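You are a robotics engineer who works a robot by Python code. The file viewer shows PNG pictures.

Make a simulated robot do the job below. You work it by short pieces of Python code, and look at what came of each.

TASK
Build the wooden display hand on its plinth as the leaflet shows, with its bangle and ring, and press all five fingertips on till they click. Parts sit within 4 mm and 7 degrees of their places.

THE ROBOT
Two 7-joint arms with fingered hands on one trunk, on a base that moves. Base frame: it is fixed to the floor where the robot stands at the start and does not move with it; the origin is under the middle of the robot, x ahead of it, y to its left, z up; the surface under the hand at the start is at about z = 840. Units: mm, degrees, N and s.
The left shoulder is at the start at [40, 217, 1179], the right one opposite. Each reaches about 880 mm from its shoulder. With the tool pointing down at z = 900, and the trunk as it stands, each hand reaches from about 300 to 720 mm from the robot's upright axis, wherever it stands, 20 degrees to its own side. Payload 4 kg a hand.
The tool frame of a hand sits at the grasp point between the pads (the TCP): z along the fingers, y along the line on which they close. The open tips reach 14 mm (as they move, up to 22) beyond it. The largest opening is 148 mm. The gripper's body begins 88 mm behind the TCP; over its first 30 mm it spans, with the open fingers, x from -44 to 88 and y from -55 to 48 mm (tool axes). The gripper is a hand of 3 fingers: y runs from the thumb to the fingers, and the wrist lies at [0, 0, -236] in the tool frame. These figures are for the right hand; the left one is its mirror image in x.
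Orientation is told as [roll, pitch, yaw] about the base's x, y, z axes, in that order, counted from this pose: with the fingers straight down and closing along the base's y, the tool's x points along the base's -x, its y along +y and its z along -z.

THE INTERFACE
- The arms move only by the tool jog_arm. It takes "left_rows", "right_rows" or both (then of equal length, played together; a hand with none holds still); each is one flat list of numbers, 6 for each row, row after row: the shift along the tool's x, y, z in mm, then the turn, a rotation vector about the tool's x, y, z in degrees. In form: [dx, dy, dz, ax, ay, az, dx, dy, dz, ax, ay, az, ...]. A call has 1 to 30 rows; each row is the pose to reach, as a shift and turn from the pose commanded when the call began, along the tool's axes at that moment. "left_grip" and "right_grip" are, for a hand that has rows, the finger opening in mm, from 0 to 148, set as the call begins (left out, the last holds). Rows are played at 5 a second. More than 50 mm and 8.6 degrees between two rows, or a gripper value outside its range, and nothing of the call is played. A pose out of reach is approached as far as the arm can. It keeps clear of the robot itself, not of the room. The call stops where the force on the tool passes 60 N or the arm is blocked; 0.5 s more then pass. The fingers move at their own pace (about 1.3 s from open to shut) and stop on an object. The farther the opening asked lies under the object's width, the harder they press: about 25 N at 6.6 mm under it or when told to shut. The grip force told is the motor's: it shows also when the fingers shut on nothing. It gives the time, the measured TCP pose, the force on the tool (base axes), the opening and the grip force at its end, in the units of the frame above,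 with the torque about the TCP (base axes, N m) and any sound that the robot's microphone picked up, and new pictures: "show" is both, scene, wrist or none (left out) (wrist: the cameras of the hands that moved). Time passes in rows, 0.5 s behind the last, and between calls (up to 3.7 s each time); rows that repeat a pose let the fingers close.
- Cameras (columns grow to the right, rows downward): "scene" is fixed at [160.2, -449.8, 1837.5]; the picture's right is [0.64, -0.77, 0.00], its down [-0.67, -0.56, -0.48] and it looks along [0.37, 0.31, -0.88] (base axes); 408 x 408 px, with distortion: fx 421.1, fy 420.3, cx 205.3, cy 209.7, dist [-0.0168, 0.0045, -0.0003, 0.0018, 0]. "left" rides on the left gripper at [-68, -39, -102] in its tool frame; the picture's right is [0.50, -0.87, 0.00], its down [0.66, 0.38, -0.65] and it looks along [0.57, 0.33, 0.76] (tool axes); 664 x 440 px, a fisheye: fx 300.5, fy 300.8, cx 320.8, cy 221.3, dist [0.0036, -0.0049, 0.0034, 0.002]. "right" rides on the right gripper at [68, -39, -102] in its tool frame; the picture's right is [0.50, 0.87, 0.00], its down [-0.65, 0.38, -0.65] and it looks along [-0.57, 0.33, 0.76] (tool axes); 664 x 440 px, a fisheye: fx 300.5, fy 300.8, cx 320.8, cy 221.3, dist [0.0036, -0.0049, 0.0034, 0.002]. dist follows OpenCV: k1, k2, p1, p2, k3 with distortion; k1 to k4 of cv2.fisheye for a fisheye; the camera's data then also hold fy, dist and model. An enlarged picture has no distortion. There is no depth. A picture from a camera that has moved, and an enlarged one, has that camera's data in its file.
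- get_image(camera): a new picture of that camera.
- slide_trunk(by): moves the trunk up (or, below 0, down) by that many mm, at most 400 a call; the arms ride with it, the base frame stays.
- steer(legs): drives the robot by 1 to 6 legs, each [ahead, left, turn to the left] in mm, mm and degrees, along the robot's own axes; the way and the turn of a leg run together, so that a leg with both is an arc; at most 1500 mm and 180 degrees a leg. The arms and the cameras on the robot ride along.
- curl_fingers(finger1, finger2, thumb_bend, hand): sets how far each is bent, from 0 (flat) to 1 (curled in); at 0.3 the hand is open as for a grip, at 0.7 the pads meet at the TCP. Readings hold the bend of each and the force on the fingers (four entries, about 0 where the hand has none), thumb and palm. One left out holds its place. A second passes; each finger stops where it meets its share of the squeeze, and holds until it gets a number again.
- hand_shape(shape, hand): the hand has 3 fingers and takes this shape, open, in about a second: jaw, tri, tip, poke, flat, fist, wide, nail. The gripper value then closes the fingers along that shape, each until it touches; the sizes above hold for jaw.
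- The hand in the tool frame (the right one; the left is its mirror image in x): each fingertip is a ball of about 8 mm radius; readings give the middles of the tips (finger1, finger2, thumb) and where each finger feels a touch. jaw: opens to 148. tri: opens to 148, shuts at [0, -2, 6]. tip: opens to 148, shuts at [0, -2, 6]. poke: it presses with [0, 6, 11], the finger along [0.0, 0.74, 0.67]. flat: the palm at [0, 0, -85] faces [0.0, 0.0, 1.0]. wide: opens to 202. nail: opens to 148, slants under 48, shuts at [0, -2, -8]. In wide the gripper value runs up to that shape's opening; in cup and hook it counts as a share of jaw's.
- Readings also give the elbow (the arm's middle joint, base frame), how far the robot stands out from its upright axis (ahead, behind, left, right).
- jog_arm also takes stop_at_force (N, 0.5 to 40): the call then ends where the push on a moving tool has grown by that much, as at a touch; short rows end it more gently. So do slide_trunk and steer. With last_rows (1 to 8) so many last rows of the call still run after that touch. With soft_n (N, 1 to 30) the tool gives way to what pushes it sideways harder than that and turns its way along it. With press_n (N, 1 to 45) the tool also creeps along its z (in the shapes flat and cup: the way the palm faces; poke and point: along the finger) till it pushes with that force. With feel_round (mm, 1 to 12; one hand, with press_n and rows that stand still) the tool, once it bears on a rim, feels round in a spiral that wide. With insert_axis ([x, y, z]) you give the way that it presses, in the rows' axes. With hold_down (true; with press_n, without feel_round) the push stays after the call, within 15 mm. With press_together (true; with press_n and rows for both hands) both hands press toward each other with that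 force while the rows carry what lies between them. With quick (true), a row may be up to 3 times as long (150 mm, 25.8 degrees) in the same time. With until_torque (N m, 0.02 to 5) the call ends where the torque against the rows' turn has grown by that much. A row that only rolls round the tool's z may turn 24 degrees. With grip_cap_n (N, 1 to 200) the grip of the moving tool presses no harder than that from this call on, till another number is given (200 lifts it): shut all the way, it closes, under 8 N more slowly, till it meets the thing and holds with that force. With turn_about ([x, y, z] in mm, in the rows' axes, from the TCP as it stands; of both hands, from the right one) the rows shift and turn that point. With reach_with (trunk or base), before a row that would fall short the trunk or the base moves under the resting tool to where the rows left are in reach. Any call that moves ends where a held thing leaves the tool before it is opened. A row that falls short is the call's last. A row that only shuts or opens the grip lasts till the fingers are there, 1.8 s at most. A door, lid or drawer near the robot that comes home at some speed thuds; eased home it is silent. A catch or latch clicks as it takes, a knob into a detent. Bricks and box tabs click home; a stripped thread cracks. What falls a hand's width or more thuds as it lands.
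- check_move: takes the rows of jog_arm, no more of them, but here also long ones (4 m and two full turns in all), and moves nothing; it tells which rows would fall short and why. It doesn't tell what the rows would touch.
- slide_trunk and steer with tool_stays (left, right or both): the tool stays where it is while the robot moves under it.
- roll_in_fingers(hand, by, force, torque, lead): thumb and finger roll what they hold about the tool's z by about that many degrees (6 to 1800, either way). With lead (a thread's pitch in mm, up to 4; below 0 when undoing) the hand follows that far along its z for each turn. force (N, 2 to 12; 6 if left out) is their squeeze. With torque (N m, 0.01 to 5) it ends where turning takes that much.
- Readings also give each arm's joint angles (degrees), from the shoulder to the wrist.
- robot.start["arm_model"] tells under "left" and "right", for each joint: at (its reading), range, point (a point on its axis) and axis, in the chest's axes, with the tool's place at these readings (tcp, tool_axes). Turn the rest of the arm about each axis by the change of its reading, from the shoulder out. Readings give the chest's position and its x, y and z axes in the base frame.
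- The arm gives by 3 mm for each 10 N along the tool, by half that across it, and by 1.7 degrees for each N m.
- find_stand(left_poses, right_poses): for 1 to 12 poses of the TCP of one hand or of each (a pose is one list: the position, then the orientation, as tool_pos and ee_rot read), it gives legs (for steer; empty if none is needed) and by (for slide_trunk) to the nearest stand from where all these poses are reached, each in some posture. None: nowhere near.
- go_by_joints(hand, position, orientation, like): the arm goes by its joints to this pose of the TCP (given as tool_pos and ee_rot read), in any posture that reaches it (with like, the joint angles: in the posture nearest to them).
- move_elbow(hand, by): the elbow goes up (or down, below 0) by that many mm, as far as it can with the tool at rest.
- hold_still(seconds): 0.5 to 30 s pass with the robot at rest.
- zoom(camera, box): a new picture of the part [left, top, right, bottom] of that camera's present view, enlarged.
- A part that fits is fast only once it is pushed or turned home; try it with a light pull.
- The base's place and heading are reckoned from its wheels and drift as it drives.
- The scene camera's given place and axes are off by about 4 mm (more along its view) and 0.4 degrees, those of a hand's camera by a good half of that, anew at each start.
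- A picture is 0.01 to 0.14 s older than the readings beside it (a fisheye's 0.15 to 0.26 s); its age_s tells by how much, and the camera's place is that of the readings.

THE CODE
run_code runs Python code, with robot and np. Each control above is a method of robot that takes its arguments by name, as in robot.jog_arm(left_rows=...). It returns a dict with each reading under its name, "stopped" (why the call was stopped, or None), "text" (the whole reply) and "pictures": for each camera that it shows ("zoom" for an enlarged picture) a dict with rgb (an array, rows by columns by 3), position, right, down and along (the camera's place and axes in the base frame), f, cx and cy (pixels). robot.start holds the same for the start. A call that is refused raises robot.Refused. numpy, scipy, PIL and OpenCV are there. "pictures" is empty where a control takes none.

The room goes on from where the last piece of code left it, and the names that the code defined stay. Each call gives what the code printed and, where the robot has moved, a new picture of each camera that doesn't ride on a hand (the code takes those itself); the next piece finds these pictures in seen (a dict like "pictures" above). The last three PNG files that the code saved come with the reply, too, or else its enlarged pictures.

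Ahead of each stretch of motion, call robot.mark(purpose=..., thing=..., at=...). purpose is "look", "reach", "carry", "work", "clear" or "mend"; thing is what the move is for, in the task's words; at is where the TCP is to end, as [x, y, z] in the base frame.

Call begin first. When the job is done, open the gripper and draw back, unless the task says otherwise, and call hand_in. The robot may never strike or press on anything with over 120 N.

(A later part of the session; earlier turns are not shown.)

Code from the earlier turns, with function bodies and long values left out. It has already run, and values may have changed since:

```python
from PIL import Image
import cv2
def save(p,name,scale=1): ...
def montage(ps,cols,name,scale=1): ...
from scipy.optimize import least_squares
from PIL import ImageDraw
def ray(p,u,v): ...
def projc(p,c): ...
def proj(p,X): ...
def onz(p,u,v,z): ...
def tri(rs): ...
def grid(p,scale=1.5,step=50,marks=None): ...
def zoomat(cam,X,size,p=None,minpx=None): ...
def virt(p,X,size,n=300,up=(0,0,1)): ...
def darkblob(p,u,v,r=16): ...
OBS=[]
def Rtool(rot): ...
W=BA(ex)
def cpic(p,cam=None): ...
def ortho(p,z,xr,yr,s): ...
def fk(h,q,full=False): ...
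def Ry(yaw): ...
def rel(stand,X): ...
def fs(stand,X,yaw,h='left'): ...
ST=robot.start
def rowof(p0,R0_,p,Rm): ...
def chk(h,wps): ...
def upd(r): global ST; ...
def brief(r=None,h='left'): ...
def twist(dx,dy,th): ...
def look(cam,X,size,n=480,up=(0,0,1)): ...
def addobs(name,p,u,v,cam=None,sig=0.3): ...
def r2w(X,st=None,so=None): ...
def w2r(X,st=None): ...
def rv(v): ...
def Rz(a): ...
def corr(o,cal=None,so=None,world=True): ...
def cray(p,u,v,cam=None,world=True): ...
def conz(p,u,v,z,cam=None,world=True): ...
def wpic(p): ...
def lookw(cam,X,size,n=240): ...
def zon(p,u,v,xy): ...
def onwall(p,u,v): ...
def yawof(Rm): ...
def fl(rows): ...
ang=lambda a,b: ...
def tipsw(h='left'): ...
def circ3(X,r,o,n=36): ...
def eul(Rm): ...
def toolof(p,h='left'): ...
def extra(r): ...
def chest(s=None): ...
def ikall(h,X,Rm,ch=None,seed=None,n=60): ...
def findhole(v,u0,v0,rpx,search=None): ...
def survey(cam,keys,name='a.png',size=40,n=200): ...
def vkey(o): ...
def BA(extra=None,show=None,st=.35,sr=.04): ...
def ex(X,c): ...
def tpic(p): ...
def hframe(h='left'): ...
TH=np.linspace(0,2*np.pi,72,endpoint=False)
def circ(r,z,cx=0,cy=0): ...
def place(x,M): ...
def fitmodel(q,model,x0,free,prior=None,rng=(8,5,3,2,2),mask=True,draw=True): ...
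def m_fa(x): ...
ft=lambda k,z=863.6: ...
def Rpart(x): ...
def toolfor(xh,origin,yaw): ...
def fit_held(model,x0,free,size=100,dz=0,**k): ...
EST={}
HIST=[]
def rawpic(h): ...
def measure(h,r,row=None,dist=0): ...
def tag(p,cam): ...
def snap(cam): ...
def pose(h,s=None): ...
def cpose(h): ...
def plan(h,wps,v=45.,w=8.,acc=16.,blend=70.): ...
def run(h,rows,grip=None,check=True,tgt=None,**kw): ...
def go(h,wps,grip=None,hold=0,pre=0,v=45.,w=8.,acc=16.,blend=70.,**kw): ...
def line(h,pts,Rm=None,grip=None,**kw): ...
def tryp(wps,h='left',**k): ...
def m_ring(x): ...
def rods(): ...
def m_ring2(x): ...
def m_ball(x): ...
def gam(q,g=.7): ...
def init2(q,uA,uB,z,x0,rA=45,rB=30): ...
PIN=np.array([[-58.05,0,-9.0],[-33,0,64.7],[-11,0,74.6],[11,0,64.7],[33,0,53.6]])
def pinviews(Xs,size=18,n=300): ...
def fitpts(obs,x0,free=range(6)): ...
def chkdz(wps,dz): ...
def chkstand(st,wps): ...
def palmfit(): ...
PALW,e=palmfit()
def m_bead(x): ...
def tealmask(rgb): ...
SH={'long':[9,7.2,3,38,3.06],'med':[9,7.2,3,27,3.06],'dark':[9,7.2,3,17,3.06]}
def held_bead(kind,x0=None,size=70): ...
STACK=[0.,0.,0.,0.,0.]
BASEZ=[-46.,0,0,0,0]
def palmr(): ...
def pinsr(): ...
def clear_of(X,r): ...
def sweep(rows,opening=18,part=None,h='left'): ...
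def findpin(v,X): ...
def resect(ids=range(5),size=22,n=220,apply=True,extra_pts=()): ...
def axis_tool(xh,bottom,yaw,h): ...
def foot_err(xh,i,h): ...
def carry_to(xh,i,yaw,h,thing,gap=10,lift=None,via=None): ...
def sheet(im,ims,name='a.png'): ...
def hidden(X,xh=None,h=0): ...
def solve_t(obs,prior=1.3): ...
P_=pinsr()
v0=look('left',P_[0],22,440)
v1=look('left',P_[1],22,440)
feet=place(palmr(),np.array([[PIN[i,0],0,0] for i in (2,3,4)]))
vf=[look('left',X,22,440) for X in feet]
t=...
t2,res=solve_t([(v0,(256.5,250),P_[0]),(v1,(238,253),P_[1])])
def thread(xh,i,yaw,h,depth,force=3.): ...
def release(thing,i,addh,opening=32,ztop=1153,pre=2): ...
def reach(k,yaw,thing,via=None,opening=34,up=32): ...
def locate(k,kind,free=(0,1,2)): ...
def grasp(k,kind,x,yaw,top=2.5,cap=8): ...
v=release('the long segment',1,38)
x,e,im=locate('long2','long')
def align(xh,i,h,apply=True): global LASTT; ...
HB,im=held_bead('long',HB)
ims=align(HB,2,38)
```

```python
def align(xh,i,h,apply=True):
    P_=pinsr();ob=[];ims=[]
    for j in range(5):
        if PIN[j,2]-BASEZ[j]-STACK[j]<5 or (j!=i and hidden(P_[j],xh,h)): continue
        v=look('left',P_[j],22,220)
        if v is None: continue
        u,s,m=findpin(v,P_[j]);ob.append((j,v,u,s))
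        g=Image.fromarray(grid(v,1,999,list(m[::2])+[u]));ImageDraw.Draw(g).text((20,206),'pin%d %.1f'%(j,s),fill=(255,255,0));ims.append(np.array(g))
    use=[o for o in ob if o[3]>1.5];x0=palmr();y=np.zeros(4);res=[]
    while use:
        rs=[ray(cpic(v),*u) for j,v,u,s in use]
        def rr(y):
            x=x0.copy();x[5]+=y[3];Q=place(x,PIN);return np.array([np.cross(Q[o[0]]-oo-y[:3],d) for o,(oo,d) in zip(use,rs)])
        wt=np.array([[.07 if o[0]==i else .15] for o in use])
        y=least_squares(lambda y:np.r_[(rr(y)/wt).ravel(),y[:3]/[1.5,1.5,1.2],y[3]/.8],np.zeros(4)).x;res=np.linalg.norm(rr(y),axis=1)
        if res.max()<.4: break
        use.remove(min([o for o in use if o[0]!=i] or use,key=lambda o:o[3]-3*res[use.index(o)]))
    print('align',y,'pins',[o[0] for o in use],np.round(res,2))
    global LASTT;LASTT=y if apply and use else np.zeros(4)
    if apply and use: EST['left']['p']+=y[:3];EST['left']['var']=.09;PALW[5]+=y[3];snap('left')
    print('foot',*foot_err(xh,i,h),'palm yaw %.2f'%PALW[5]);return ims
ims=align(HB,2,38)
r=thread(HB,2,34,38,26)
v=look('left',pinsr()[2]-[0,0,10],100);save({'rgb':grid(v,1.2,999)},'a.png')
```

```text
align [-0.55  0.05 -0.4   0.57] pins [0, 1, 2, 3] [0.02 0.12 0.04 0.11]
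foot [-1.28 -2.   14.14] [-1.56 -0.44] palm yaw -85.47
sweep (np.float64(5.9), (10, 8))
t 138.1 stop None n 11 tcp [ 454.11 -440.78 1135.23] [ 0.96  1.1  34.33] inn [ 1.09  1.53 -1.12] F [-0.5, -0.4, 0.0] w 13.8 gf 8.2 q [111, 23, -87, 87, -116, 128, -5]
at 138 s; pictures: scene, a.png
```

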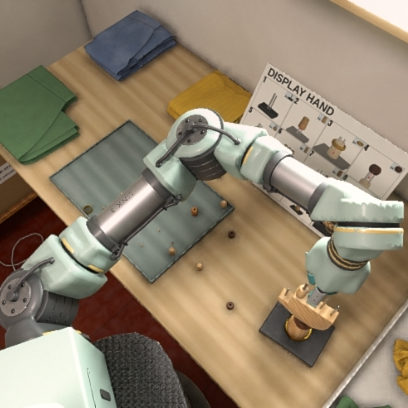

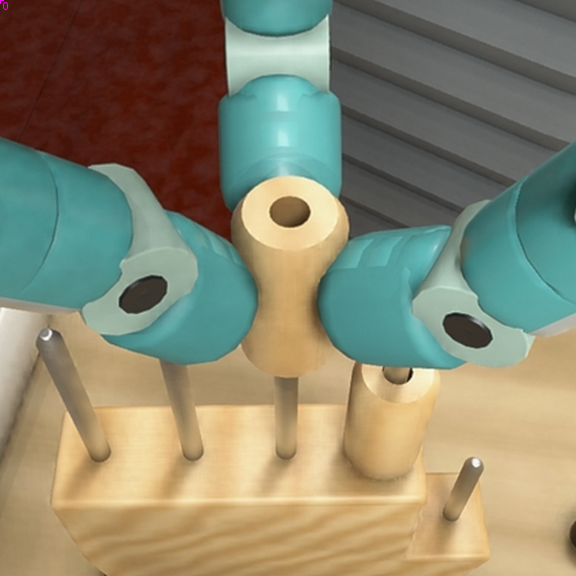

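```python
v=release('the long segment',2,38,pre=3)
reach('long1',138,'third long segment')
x,e,im=locate('long1','long');assert e<.5 and np.linalg.norm(x[:3]-w2r(W['long1']))<5
HB,im0=grasp('long1','long',x,138)
montage([grid(v,1,999),im,im0],3,'a.png')
```

```text
t 140.4 stop None n 6 tcp [ 454.29 -440.24 1152.78] [ 0.13 -0.18 34.21] inn [ 0.41  1.24 -0.51] F [-0.1, -0.1, -0.3] w 31.7 gf 0.0 q [113, 22, -87, 86, -116, 129, -6] 
sweep (np.float64(16.8), (1, 0)) 17
t 145.3 stop None n 18 tcp [674.67 -42.89 910.71] [  0.04   0.01 137.91] inn [ 1.87 -1.5   0.08] F [0.1, 0.2, -0.3] w 33.8 gf 0.1 q [82, 67, -84, 72, -126, 106, 50] 
located [672.92 -41.58 878.11] [-0.06 -0.05 -0.53] e 0.23
t 146.5 stop None n 5 tcp [673.05 -41.24 876.08] [  0.09  -0.07 137.86] inn [-0.99  0.28  0.36] F [-0.1, 0.2, 0.1] w 30.3 gf 0.1 q [77, 67, -83, 72, -124, 100, 52] 
offset [-3.79  0.8   3.33] e 0.53
Traceback (most recent call last):
  File "code79", line 5, in <module>
    HB,im0=grasp('long1','long',x,138)
           ~~~~~^^^^^^^^^^^^^^^^^^^^^^
  File "code76", line 24, in grasp
    assert np.linalg.norm(d)<4.5 and e<.6
           ^^^^^^^^^^^^^^^^^^^^^^^^^^^^^^
AssertionError
at 147 s; pictures: scene, 609_zoom.png, 613_zoom.png, 617_zoom.png
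```

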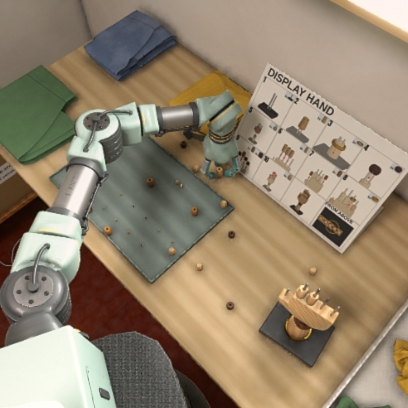

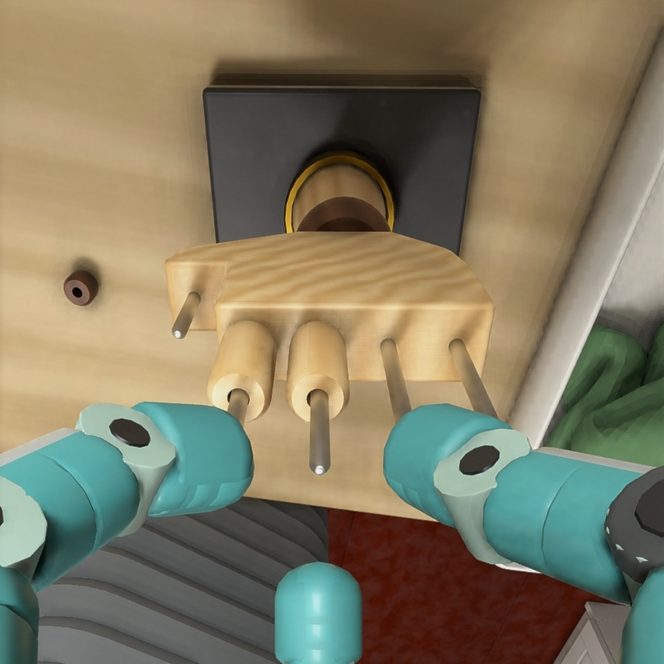

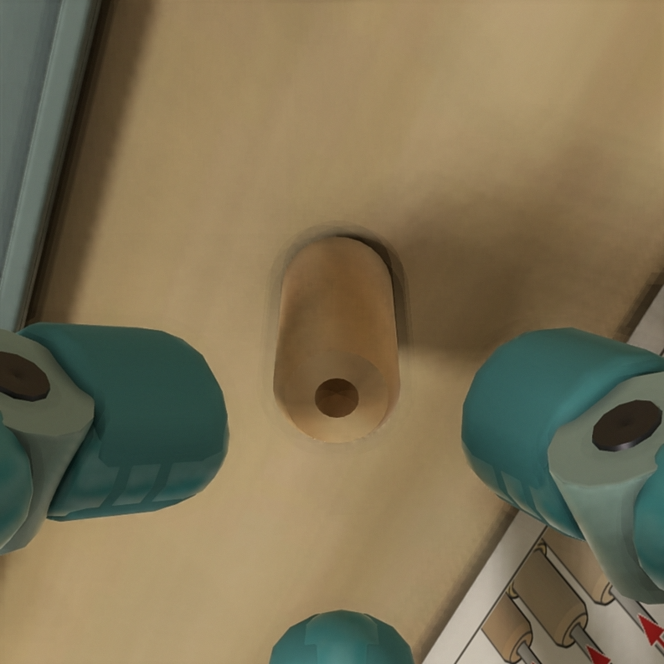

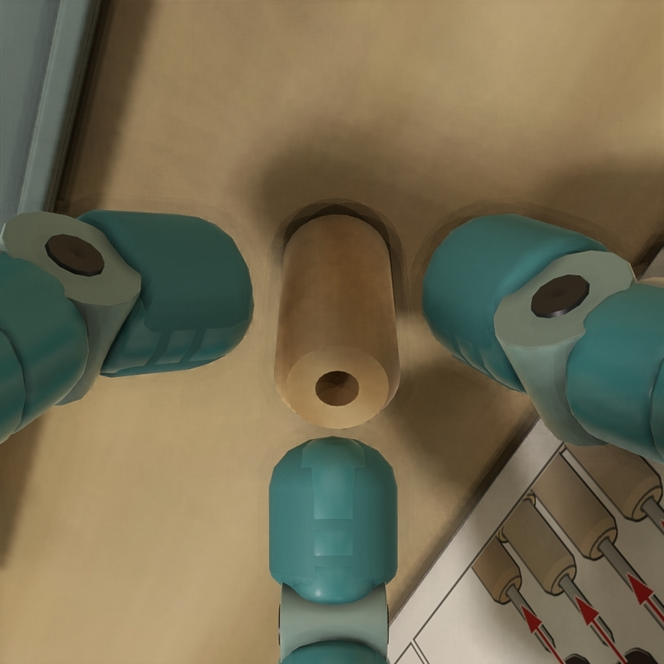

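```python
def findhole(v,u0,v0,rpx,search=None):
    rgb=np.asarray(v['rgb']).copy();tm=tealmask(rgb);rgb[tm]=np.percentile(rgb[...,0][~tm],80);vv={'rgb':rgb}
    a=rgb.astype(np.float32)[...,0];g=cv2.GaussianBlur(a,(0,0),rpx*.45)/(cv2.GaussianBlur(a,(0,0),rpx*1.2)+5)
    s=search or rpx*1.2;yy,xx=np.mgrid[:g.shape[0],:g.shape[1]]
    g[(xx-u0)**2+(yy-v0)**2>s*s]=1e9;y,x=np.unravel_index(np.argmin(g),g.shape)
    u,w=darkblob(vv,x,y,rpx*1.45);return darkblob(vv,u,w,rpx*1.45)
def close_on(kind,top=2.5,cap=8):
    p,H=hframe();q=tpic(look('left',p-[0,0,SH[kind][3]/3],70))
    if kind=='dark':q=gam(q)
    y=np.r_[0,0,0,0,0,0,SH[kind]];y[:3]=onz(q,*findhole(q,*proj(q,np.array([0,0,top])),22,35),top)
    y,e,m=fitmodel(q,m_bead,y,[0,1,2],rng=(5,3,2));d=np.array([y[0]-.4,y[1]-.6,(y[2]-top)*.6]);print('offset',d,'e %.2f'%e)
    assert np.linalg.norm(d)<4.5 and e<.45
    if np.linalg.norm(d[:2])<.7 and abs(d[2])<1.2:d*=0
    r=line('left',[p+H@d]*4,grip=0,grip_cap_n=cap);print(r['left_fingertips'],r['left_finger forces'])
    return held_bead(kind,np.r_[0,.6,top+.5,0,0,0,SH[kind]])
def grasp(k,kind,x,yaw,top=2.5,cap=8):
    c=x[:2]-Rz(yaw)[:2,:2]@[.4,.6];zt=(x[2]+w2r(W[k])[2])/2-top
    go('left',[([c[0],c[1],zt+15],yaw),([c[0],c[1],zt],yaw)],v=16,acc=10,blend=8,hold=1,grip=30)
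    return close_on(kind,top,cap)
HB,im0=close_on('long')
carry_to(HB,3,4,38,'long segment onto the ring pin',gap=15,lift=120,via=[([600,-180,1110],90)])
HB,im=held_bead('long',HB);ims=align(HB,3,38);sheet(im,ims)
```

```text
offset [-0.11 -0.81 -2.28] e 0.23
t 147.9 stop None n 4 tcp [673.8  -40.33 873.46] [  0.08   0.03 137.95] inn [ 0.29  0.84 -0.75] F [0.5, 0.7, 0.6] w 14.2 gf 8.1 q [76, 66, -83, 71, -124, 100, 52] 
[[-13.4, 7.2, 5.5], [11.2, 7.1, 4.8], [0.0, -14.6, 6.3]] [6.9, 7.3, 0.0, 0.0, 7.1, 0.1]
held [1.7  0.18 5.29 0.84 1.24] e 0.05
sweep (np.float64(15.0), (20, 14)) 21
t 153.8 stop None n 23 tcp [ 453.88 -460.77 1167.35] [-0.87 -1.2   3.91] inn [0.55 1.34 1.95] F [0.8, -0.7, -0.2] w 14.7 gf 7.6 q [115, 19, -89, 82, -114, 127, -36] 
held [ 1.   -0.63  5.81  2.11 -1.24] e 0.22
align [-1.43 -1.34 -0.09 -0.81] pins [3, 4] [0.03 0.1 ]
foot [ 0.13 -0.02 17.26] [-2.34 -1.4 ] palm yaw -86.28
at 154 s; pictures: scene, a.png
```

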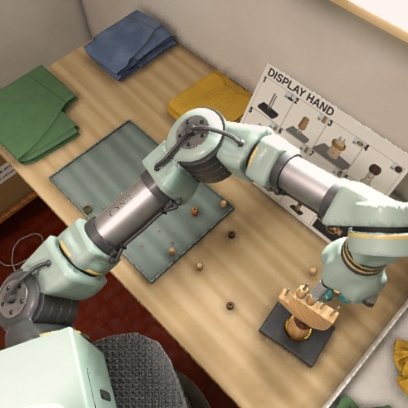

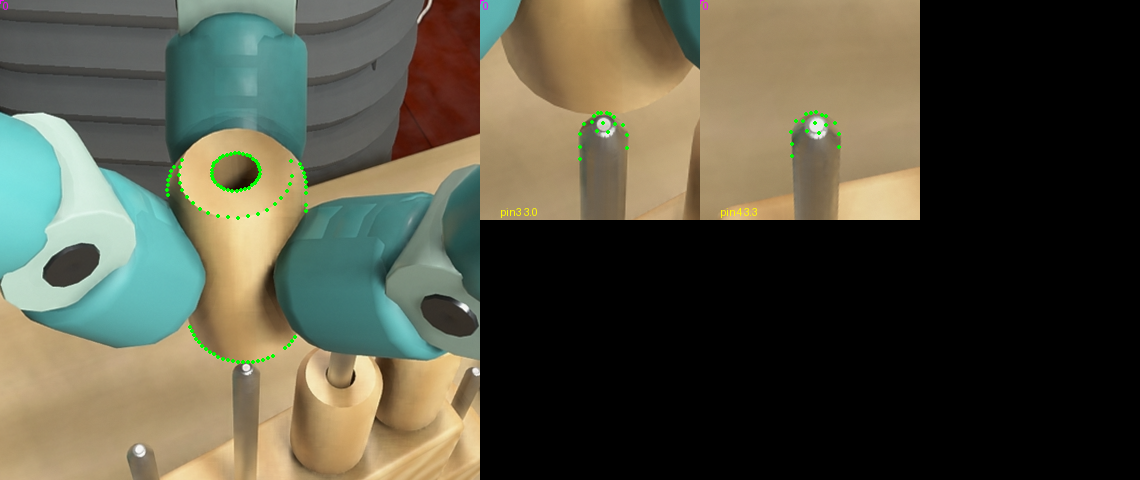

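```python
r=thread(HB,3,4,38,25)
v=look('left',pinsr()[3]-[0,0,10],100);save({'rgb':grid(v,1.2,999)},'a.png')
```

```text
sweep (np.float64(5.0), (10, 8))
t 156.7 stop None n 11 tcp [ 454.13 -461.61 1123.82] [-2.11  0.89  3.84] inn [ 1.16 -0.7  -2.93] F [-0.4, 0.2, -0.4] w 13.9 gf 8.3 q [109, 22, -87, 87, -114, 122, -31]
at 157 s; pictures: scene, a.png
```

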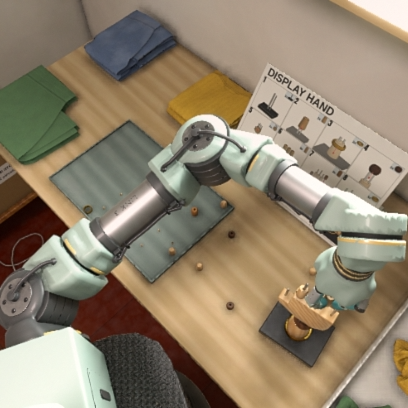

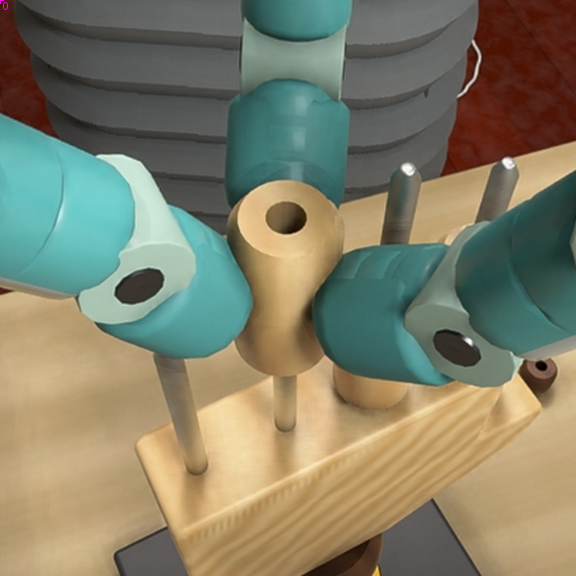

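```python
v=release('the long segment',3,38,pre=3)
reach('med2',50,'medium segment for the thumb')
x,e,im=locate('med2','med');assert e<.5 and np.linalg.norm(x[:3]-w2r(W['med2']))<5
HB,im0=grasp('med2','med',x,50,top=0.3)
montage([grid(v,1,999),im,im0],3,'a.png')
```

```text
t 159.3 stop None n 7 tcp [ 454.07 -460.9  1153.16] [-0.15 -0.    3.93] inn [-0.14  1.55  0.35] F [-0.2, 0.7, 0.3] w 32.8 gf 0.0 q [114, 19, -89, 82, -113, 126, -36] 
sweep (np.float64(16.3), (1, 8)) 14
t 163.3 stop None n 15 tcp [534.73 -68.79 903.77] [ 0.08 -0.15 49.9 ] inn [-0.51  1.34 -2.22] F [-0.2, 0.6, 0.3] w 34.5 gf 0.1 q [89, 80, -96, 112, -124, 100, -10] 
located [533.83 -69.92 872.92] [-1.36  0.07 -0.83] e 0.18
t 164.4 stop None n 4 tcp [533.67 -70.65 873.72] [ 0.15 -0.2  49.84] inn [-0.65 -0.08  1.19] F [0.3, 0.3, 0.3] w 29.2 gf 0.0 q [85, 79, -97, 111, -124, 95, -6] 
offset [ 1.46  0.23 -1.68] e 0.22
t 165.8 stop None n 4 tcp [534.72 -69.61 871.76] [ 0.08 -0.26 49.99] inn [ 0.61 -0.5  -0.62] F [0.5, 0.4, -0.2] w 14.7 gf 7.9 q [84, 80, -97, 111, -124, 94, -6] 
[[-13.0, 6.8, 4.6], [12.3, 7.2, 6.4], [0.2, -13.9, 5.3]] [6.9, 6.8, 0.0, 0.0, 7.5, 0.0]
held [ 0.35 -0.26  1.13  1.13 -0.25] e 0.04
at 166 s; pictures: scene, a.png
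```

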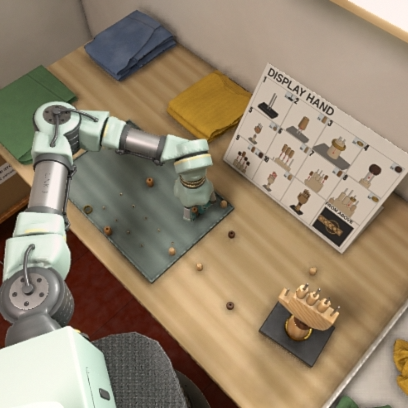

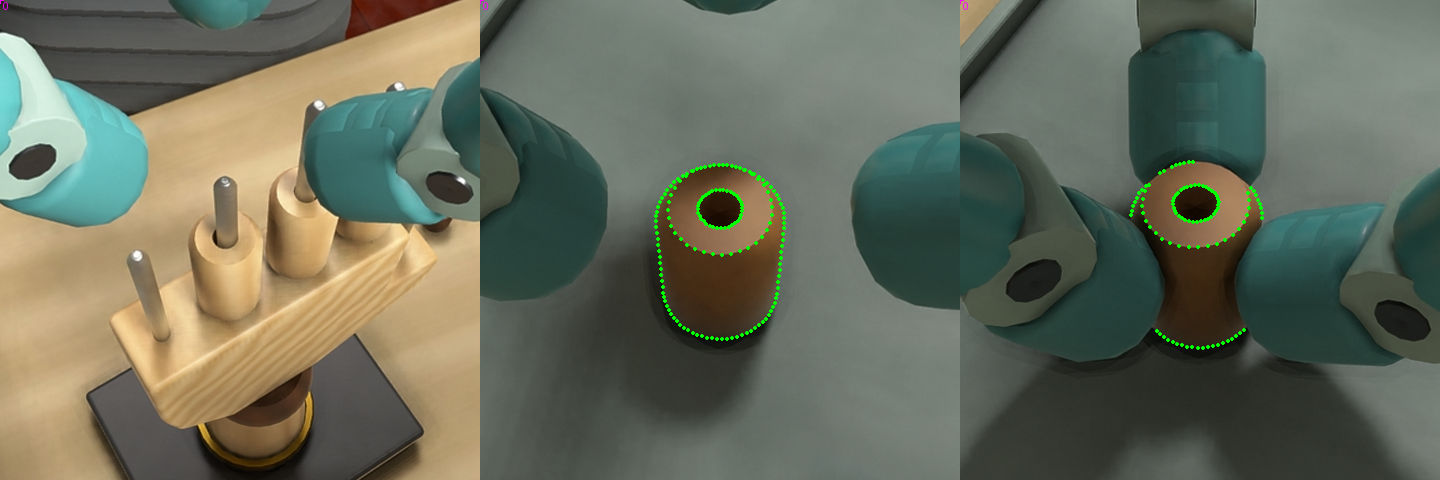

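```python
def carry_thumb(xh,h,thing,gap=15,yaw=64):
    t,Rm=axis_tool(xh,pinsr()[0]+[0,0,gap],yaw,h);p,R_=pose('left');y0=yawof(R_);e=-Rz(palmr()[5])[:,0]
    wp=[(p+[0,0,130],y0+(yaw-y0)*.1),(t+e*80+[0,0,22],yaw),(t+e*4+[0,0,20],Rm),(t,Rm)];bl=[90,50,16]
    rows=plan('left',wp,blend=bl,acc=12);s=sweep(rows,18,h-xh[2]);print('sweep',s,len(rows));assert s[0]>2.5
    robot.mark(purpose='carry',thing=thing,at=[float(t[0]),float(t[1]),float(t[2]-gap-8)])
    go('left',wp,blend=bl,hold=2,acc=12)
carry_thumb(HB,27,'medium segment onto the thumb pin')
HB,im=held_bead('med',HB);ims=align(HB,0,27);sheet(im,ims)
```

```text
sweep (np.float64(4.6), (13, 8)) 14
t 170.0 stop None n 16 tcp [ 451.4  -393.13 1087.29] [-1.06  0.55 64.14] inn [ 1.49 -0.22  2.57] F [-0.1, -0.9, -0.5] w 15.1 gf 8.0 q [102, 32, -81, 103, -122, 127, 32] 
held [ 0.31 -1.01  1.58  1.22 -0.28] e 0.05
align [-1.11 -1.1   0.65  0.62] pins [0, 1, 2] [0.01 0.16 0.12]
foot [ 1.34 -1.69 18.34] [0.26 0.18] palm yaw -85.66
at 170 s; pictures: scene, a.png
```

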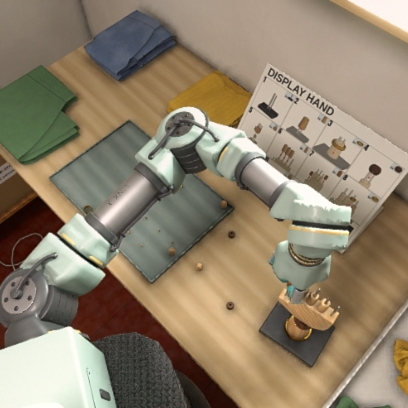

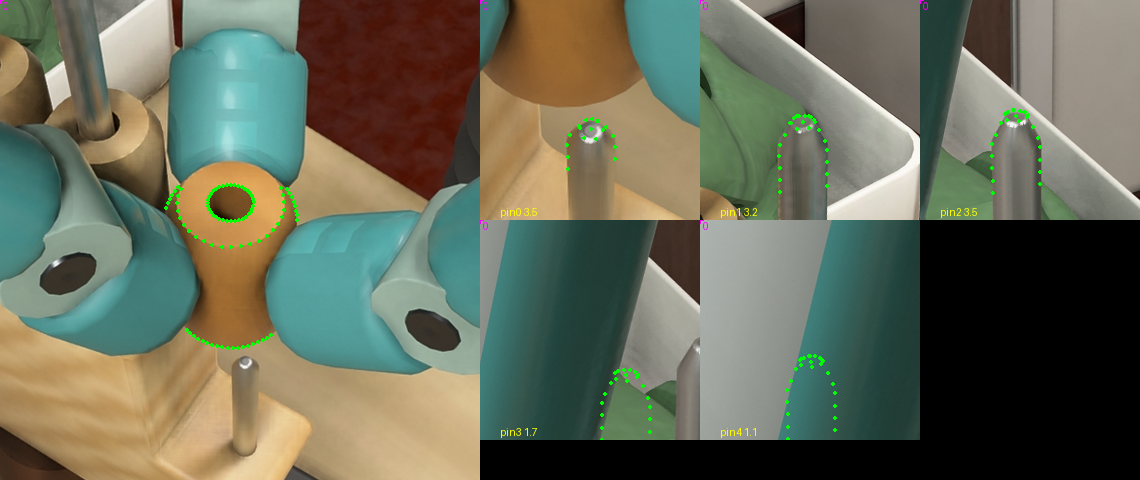

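```python
r=thread(HB,0,64,27,8.5);print(r['left_finger forces'],r.get('left_touch'))
v=look('left',pinsr()[0]+[0,0,10],80);save({'rgb':grid(v,1.2,999)},'a.png');print(foot_err(HB,0,27))
```

```text
sweep (np.float64(-1.7), (7, 8))
t 172.1 stop None n 8 tcp [ 449.15 -392.06 1060.64] [-1.05  0.41 64.14] inn [ 0.81  1.44 -1.15] F [-0.6, -0.2, -0.3] w 14.6 gf 7.8 q [99, 32, -81, 105, -124, 125, 34] 
[5.7, 5.8, 0.0, 0.0, 8.2, 0.1] [[-8.7, 2.9, 5.2], [8.0, 2.6, 4.9], [-0.5, -9.9, 5.9]]
(array([ 0.22,  0.55, -8.96]), array([0.21, 0.05]))
at 172 s; pictures: scene, a.png
```

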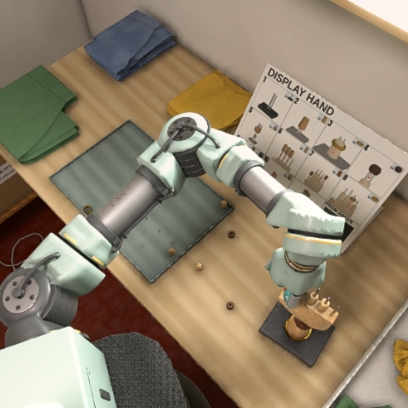

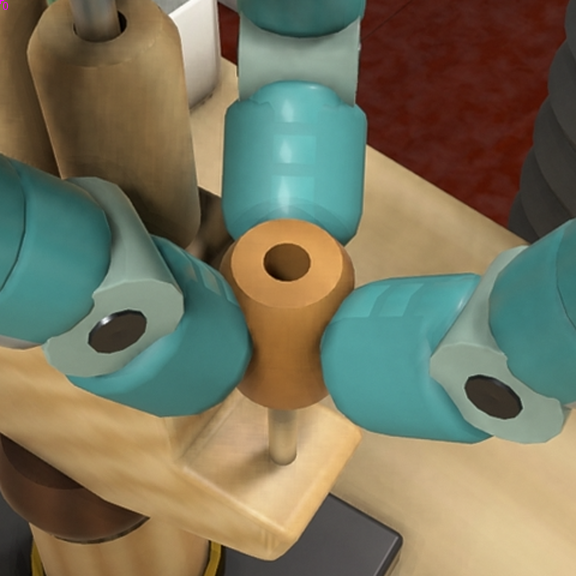

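```python
def release_thumb(thing,addh,opening=27):
    p,Rm=pose('left');e=-Rz(palmr()[5])[:,0];t=p+[0,0,26]+e*22
    robot.mark(purpose='clear',thing='let go of '+thing,at=[float(a) for a in t])
    go('left',[(p+[0,0,22]+e*1.5,64),(t,64)],grip=opening,pre=3,v=20,acc=10,hold=1,blend=10);STACK[0]+=addh
    return look('left',pinsr()[0]-[0,0,10],90)
v=release_thumb('the medium segment',27)
reach('med1',40,'medium segment for the little finger')
x,e,im=locate('med1','med');assert e<.5 and np.linalg.norm(x[:3]-w2r(W['med1']))<5
HB,im0=grasp('med1','med',x,40,top=1.5)
montage([grid(v,1,999),im,im0],3,'a.png')
```

```text
t 174.6 stop None n 8 tcp [ 447.96 -369.49 1086.51] [-0.15 -0.06 64.02] inn [ 0.92  1.38 -0.28] F [0.2, -1.5, 0.3] w 27.9 gf 0.0 q [103, 35, -81, 106, -121, 128, 32] 
sweep (np.float64(27.3), (0, 1)) 15
t 178.8 stop None n 16 tcp [526.77  83.46 904.64] [ 0.1   0.23 40.  ] inn [ 0.57 -0.81 -1.23] F [-0.7, 0.0, 0.5] w 35.2 gf 0.1 q [101, 98, -106, 104, -125, 103, -46] 
located [525.54  83.81 873.31] [-0.72 -0.39 -0.44] e 0.24
t 180.1 stop None n 5 tcp [525.31  82.97 872.22] [ 0.09  0.31 39.99] inn [-0.54 -0.21  0.33] F [-0.2, -0.2, -0.9] w 30.3 gf 0.0 q [99, 97, -110, 103, -122, 94, -42] 
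offset [ 1.21  0.86 -2.33] e 0.24
t 181.4 stop None n 4 tcp [525.43  84.74 869.51] [ 0.1   0.2  40.08] inn [-0.52  0.74 -0.83] F [-0.5, 0.9, 0.4] w 13.7 gf 7.7 q [99, 97, -111, 103, -122, 94, -42] 
[[-13.1, 6.8, 5.8], [12.0, 7.4, 5.0], [-0.2, -13.0, 4.5]] [7.9, 6.6, 0.1, 0.0, 7.0, 0.1]
held [0.44 1.31 2.54 0.59 0.24] e 0.21
at 181 s; pictures: scene, a.png
```

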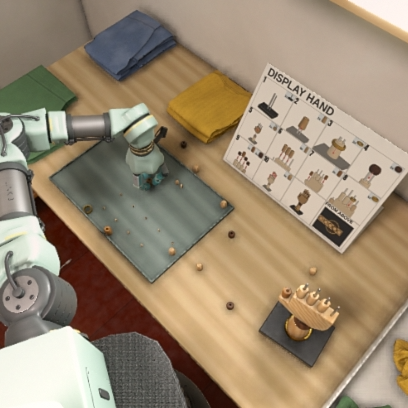

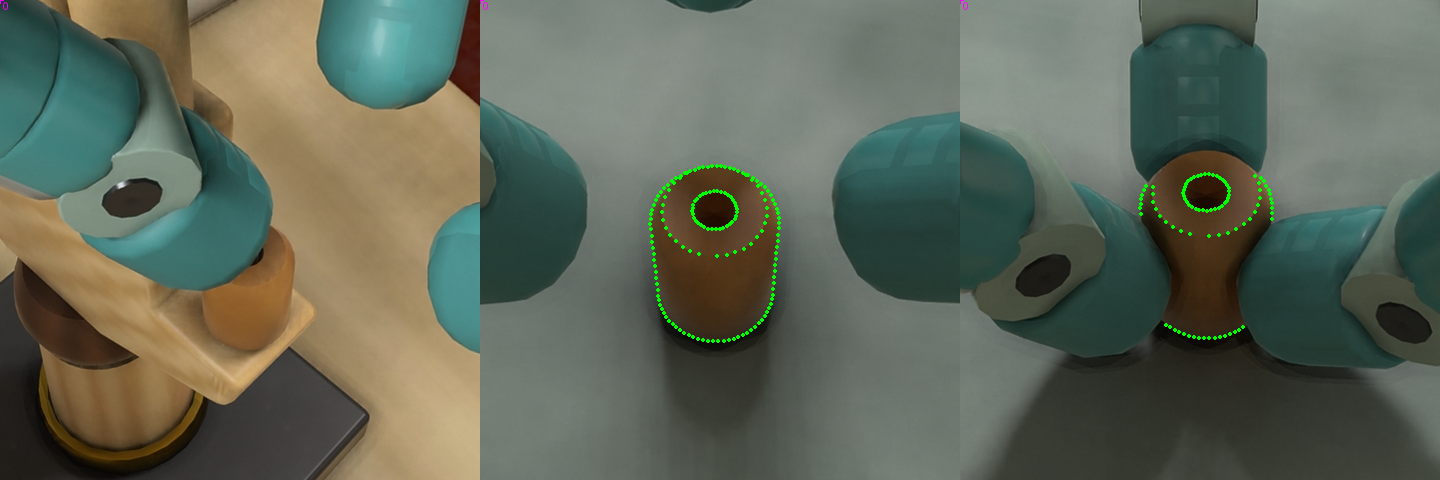

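```python
carry_to(HB,4,4,27,'medium segment onto the little pin',gap=15,lift=140)
HB,im=held_bead('med',HB);ims=align(HB,4,27);sheet(im,ims)
```

```text
sweep (np.float64(15.0), (18, 14)) 19
t 187.0 stop None n 21 tcp [ 453.87 -484.03 1145.86] [-0.69 -0.65  4.47] inn [-2.47  0.98 -0.42] F [0.5, 0.0, 1.1] w 13.3 gf 7.8 q [110, 16, -85, 79, -120, 130, -36] 
held [0.93 1.4  3.33 0.59 0.58] e 0.02
align [-0.8  -1.32  0.04  0.15] pins [4] [0.]
foot [-2.71 -0.32 15.44] [-0.08  0.09] palm yaw -85.51
at 187 s; pictures: scene, a.png
```

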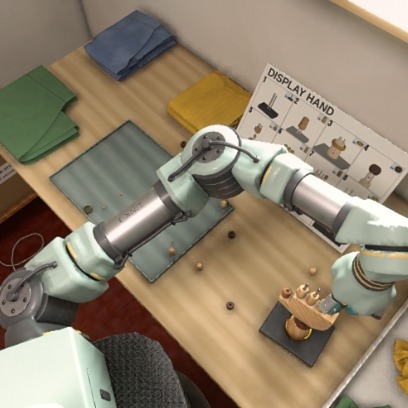

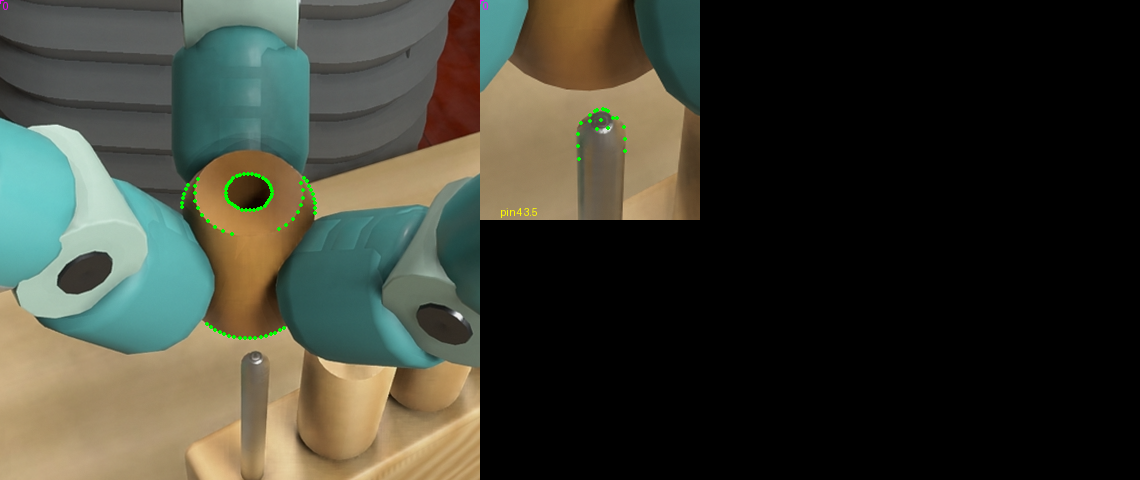

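```python
r=thread(HB,4,4,27,48);print(r['left_finger forces'],r.get('left_touch'),r['left_fingertips'])
v=look('left',pinsr()[4]+[0,0,-25],90);save({'rgb':grid(v,1.2,999)},'a.png');print(foot_err(HB,4,27))
```

```text
sweep (np.float64(4.1), (15, 4))
t 190.6 stop None n 16 tcp [ 456.99 -485.13 1082.72] [-0.51 -0.66  3.88] inn [ 2.47 -0.14  0.53] F [0.1, 0.8, 0.1] w 13.9 gf 8.0 q [103, 18, -84, 84, -124, 125, -32] 
[8.1, 5.4, 0.1, 0.0, 6.5, 0.0] [[-8.0, 4.0, 5.7], [7.6, 6.0, 5.2], [-1.0, -6.7, 5.2]] [[-12.9, 6.8, 5.9], [12.0, 7.4, 5.0], [0.0, -13.7, 4.9]]
(array([  1.21,  -0.03, -47.74]), array([-0.07, -0.09]))
at 191 s; pictures: scene, a.png
```

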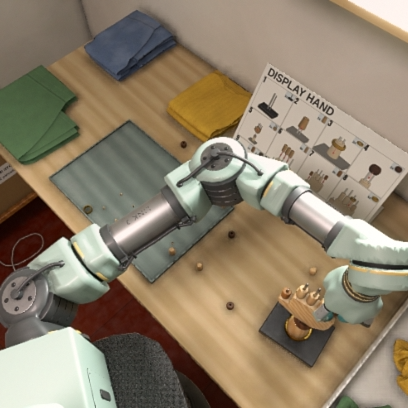

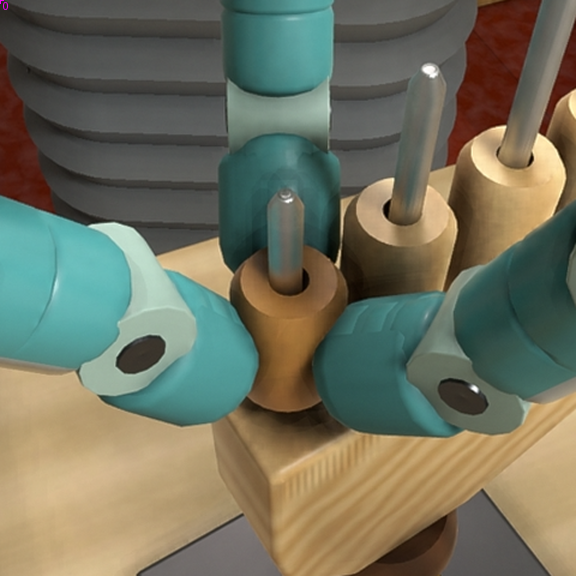

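```python
v=release('the medium segment',4,27,opening=28,pre=2)
reach('ring',26,'ring',opening=36,up=42)
X=w2r(W['ring']);GR=look('left',X-[0,0,4],70,700);snap('scene');GS=look('scene',W['ring']+[4,-8,0],60,480)
montage([grid(v,1,999),grid(GS,1,40)],2,'a.png');save({'rgb':grid(GR,1.2,50,[proj(cpic(GR),X)])},'b.png')
```

```text
t 193.4 stop None n 8 tcp [ 457.68 -485.07 1153.78] [ 0.   -0.29  3.87] inn [1.28 0.12 1.43] F [0.0, -0.3, 0.1] w 28.0 gf 0.1 q [112, 15, -86, 76, -119, 130, -40] 
sweep (np.float64(14.3), (2, 8)) 19
t 198.4 stop None n 20 tcp [359.12 158.89 897.82] [-0.06 -0.06 25.87] inn [-0.09 -0.78  0.4 ] F [0.1, -0.1, -0.4] w 36.7 gf 0.2 q [105, 129, -104, 125, -137, 115, -76]
at 198 s; pictures: scene, a.png, b.png
```

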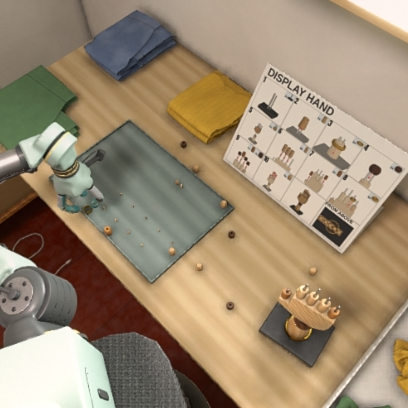

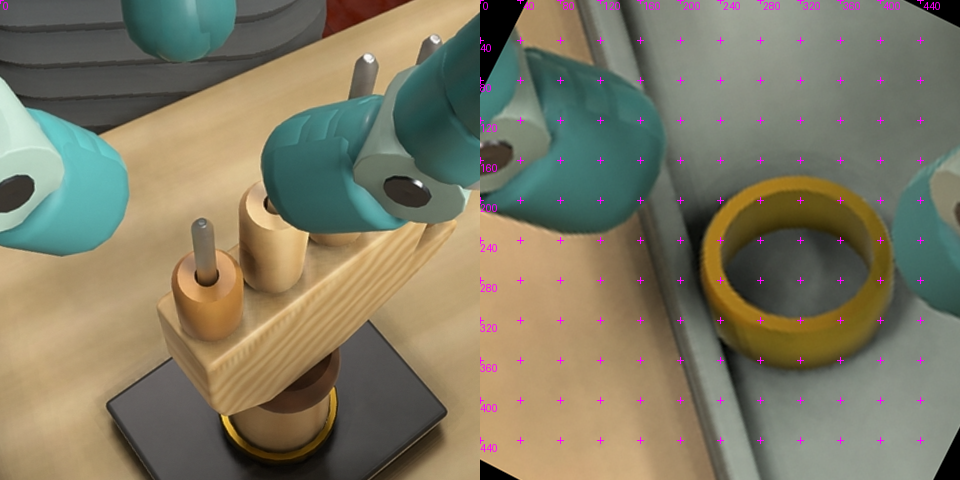

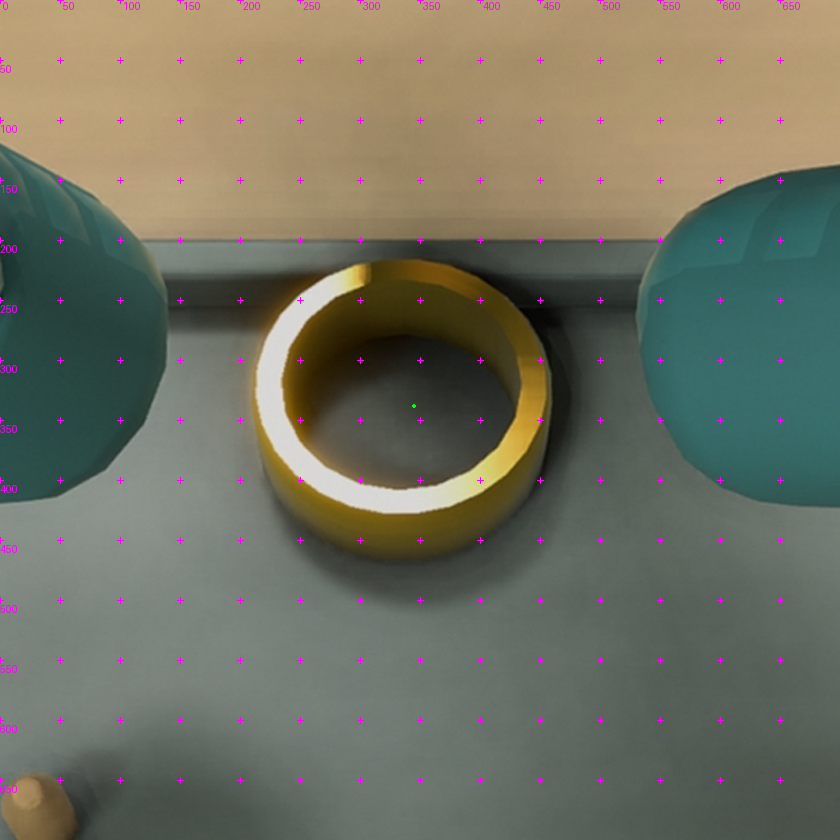

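```python
q=cpic(GR);u=(335.5,321.5)
addobs('ring',GR,*u,sig=.12);addobs('ring',GS,317,254,sig=.3)
print(tri([corr(o) for o in OBS if o['name']=='ring']))
for zt in (855,856,857):
    x,e,m=fitmodel(q,m_ring,np.r_[onz(q,*u,zt),0,0,0,12.2,10,10],[0,1,6,7,8],rng=(5,3,2));zf=zt-x[8];print(x,e,'floor',zf)
    a=onz(q,420,256,zf);o,d=ray(q,450,229);n=Rz(-4.4)[:,0];b=o+d*((a-o)@n)/(d@n);c=onz(q,450,200,b[2])
    print('  rim: inner face',(a-x[:3])@n,'height',b[2]-zf,'width',(b-c)@n)
XR,e,m=fitmodel(q,m_ring,np.r_[onz(q,*u,856),0,0,0,12.2,10,10],[0,1,6,7,8],rng=(5,3,2))
SV=survey('left',['med3'],'b.png',50,250);save({'rgb':grid(q,1,999,m)},'a.png')
```

```text
(array([363.35, 154.98, 856.57]), [0.2, 1.3, 1.1, 0.11])
[356.68 158.84 855.     0.     0.     0.    11.88   9.69  10.2 ] 0.3496672932730744 floor 844.8043376619862
  rim: inner face -13.119790878026057 height 5.422754416533621 width 3.565546587070263
[357.24 158.81 856.     0.     0.     0.    11.82   9.63  10.11] 0.35975433058347517 floor 845.8863845159053
  rim: inner face -13.034591478660015 height 5.384587342306872 width 3.5404511335802513
[357.8  158.77 857.     0.     0.     0.    11.74   9.55  10.62] 0.4478304630889555 floor 846.3811909538349
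  rim: inner face -13.294173641262873 height 5.367134018565935 width 3.528975297848516
at 198 s; pictures: b.png, a.png
```

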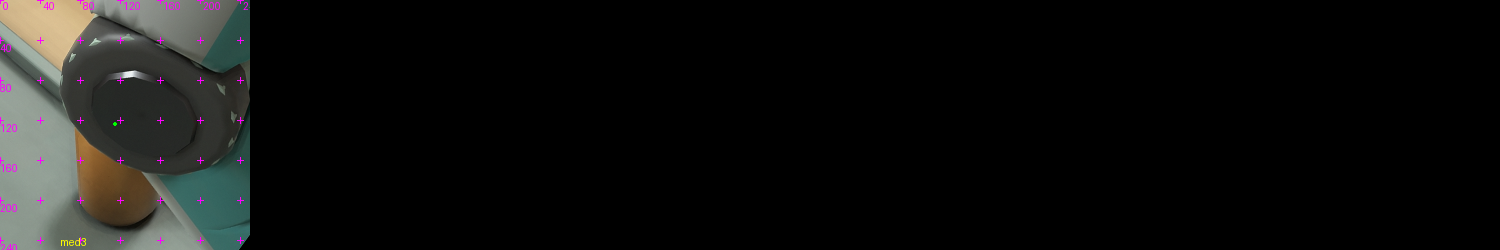

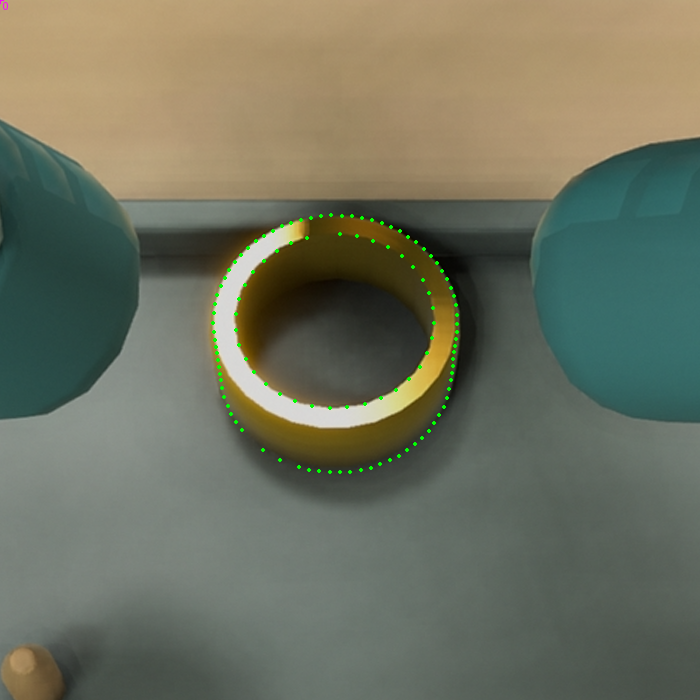

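```python
print(onz(q,22,660,854.5),onz(q,22,660,855.5),XR[:3])
v=look('left',np.r_[XR[:2]+[25,0],848],130,650);qq=cpic(v)
c=XR[:2]+Rz(8)[:2,0]*19
mk=[np.r_[c+24*Rz(a)[:2,0],846]+8*np.array([np.cos(t),np.sin(t),0]) for a in(-54,66,186) for t in TH[::4]]
save({'rgb':grid(v,1.2,50,proj(qq,np.array(mk)))},'a.png');print(ST['left_fingertips'])
```

```text
[388.55 128.69 854.5 ] [388.87 128.87 855.5 ] [357.24 158.81 856.  ]
[[-22.1, 12.9, 5.6], [23.3, 13.9, 6.1], [0.0, -25.5, 5.5]]
at 198 s; pictures: a.png
```

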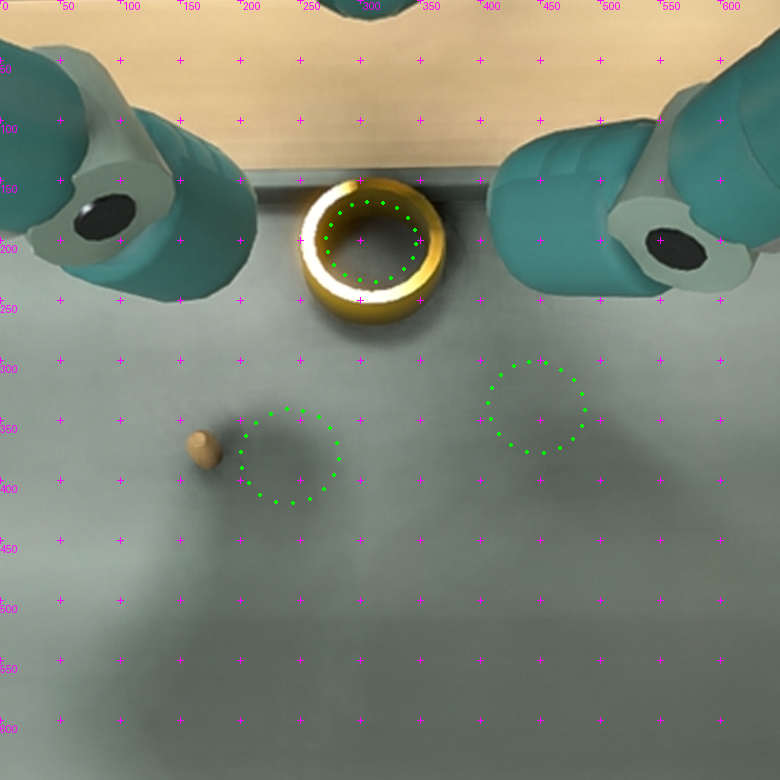

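```python
c=XR[:2]-Rz(42)[:2,:2]@[.4,.6]
go('left',[([c[0],c[1],882],40),([c[0],c[1],866.5],42)],v=14,acc=10,blend=8,hold=1,grip=33,stop_at_force=2.5)
def ring_in_hand(x0,free=(0,1,2),size=70,rng=(10,6,3,2)):
    p,H=hframe();q=tpic(look('left',p+H@np.array([x0[0],x0[1],x0[2]-4]),size))
    x,e,m=fitmodel(q,m_ring,np.r_[x0[:6],11.8,9.65,10],free,rng=rng);print('ring in hand',x[:5],'e %.2f'%e);return x,grid(q,1,999,m)
x,im=ring_in_hand([.4,.6,-10.5,0,0,0]);print(ST['left_fingertips']);save({'rgb':im},'a.png',1.4)
```

```text
t 200.2 stop None n 5 tcp [357.87 158.66 865.61] [ 0.2   0.23 41.81] inn [ 0.91  0.98 -1.54] F [-0.6, -0.1, -0.5] w 32.9 gf 0.0 q [111, 130, -111, 124, -142, 114, -61] 
ring in hand [  0.26   1.41 -12.74   0.     0.  ] e 0.24
[[-21.3, 12.5, 6.0], [21.2, 12.0, 5.8], [0.3, -25.7, 5.2]]
at 200 s; pictures: scene, a.png
```

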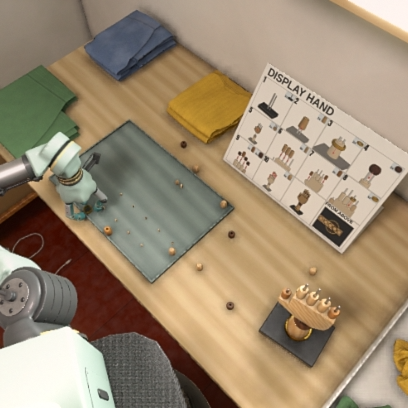

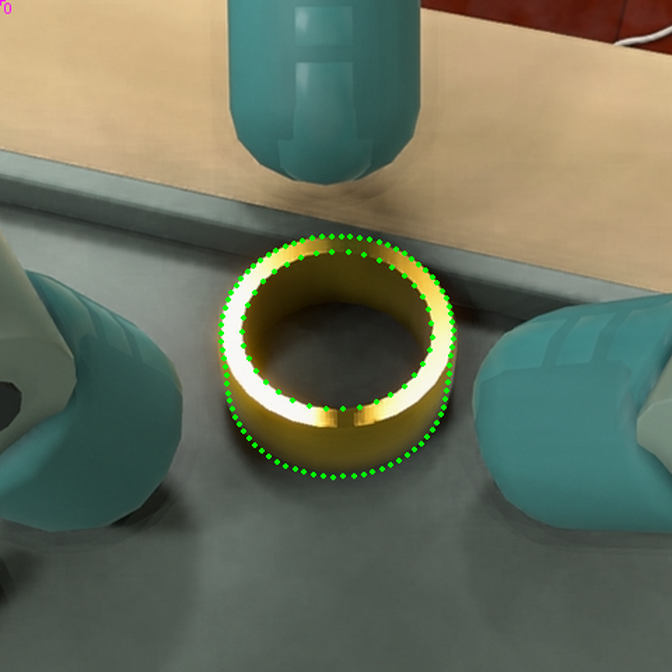

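```python
def rest(s=.5):
    r=upd(robot.hold_still(seconds=s));measure('left',r,np.zeros(6),0);return r
r=rest();print(HIST[-2][2:4],HIST[-1][2:4])
x2,im=ring_in_hand(x,rng=(10,6,3,2));print(pose('left')[0])
```

```text
(array([357.81, 158.55, 865.01]), array([358.7, 159.6, 864.9])) (array([357.86, 158.49, 864.97]), array([358.8, 159.5, 864.9]))
ring in hand [  0.14   1.63 -10.96   0.     0.  ] e 0.23
[358.08 158.81 865.3 ]
at 201 s; pictures: scene, 719_zoom.png
```

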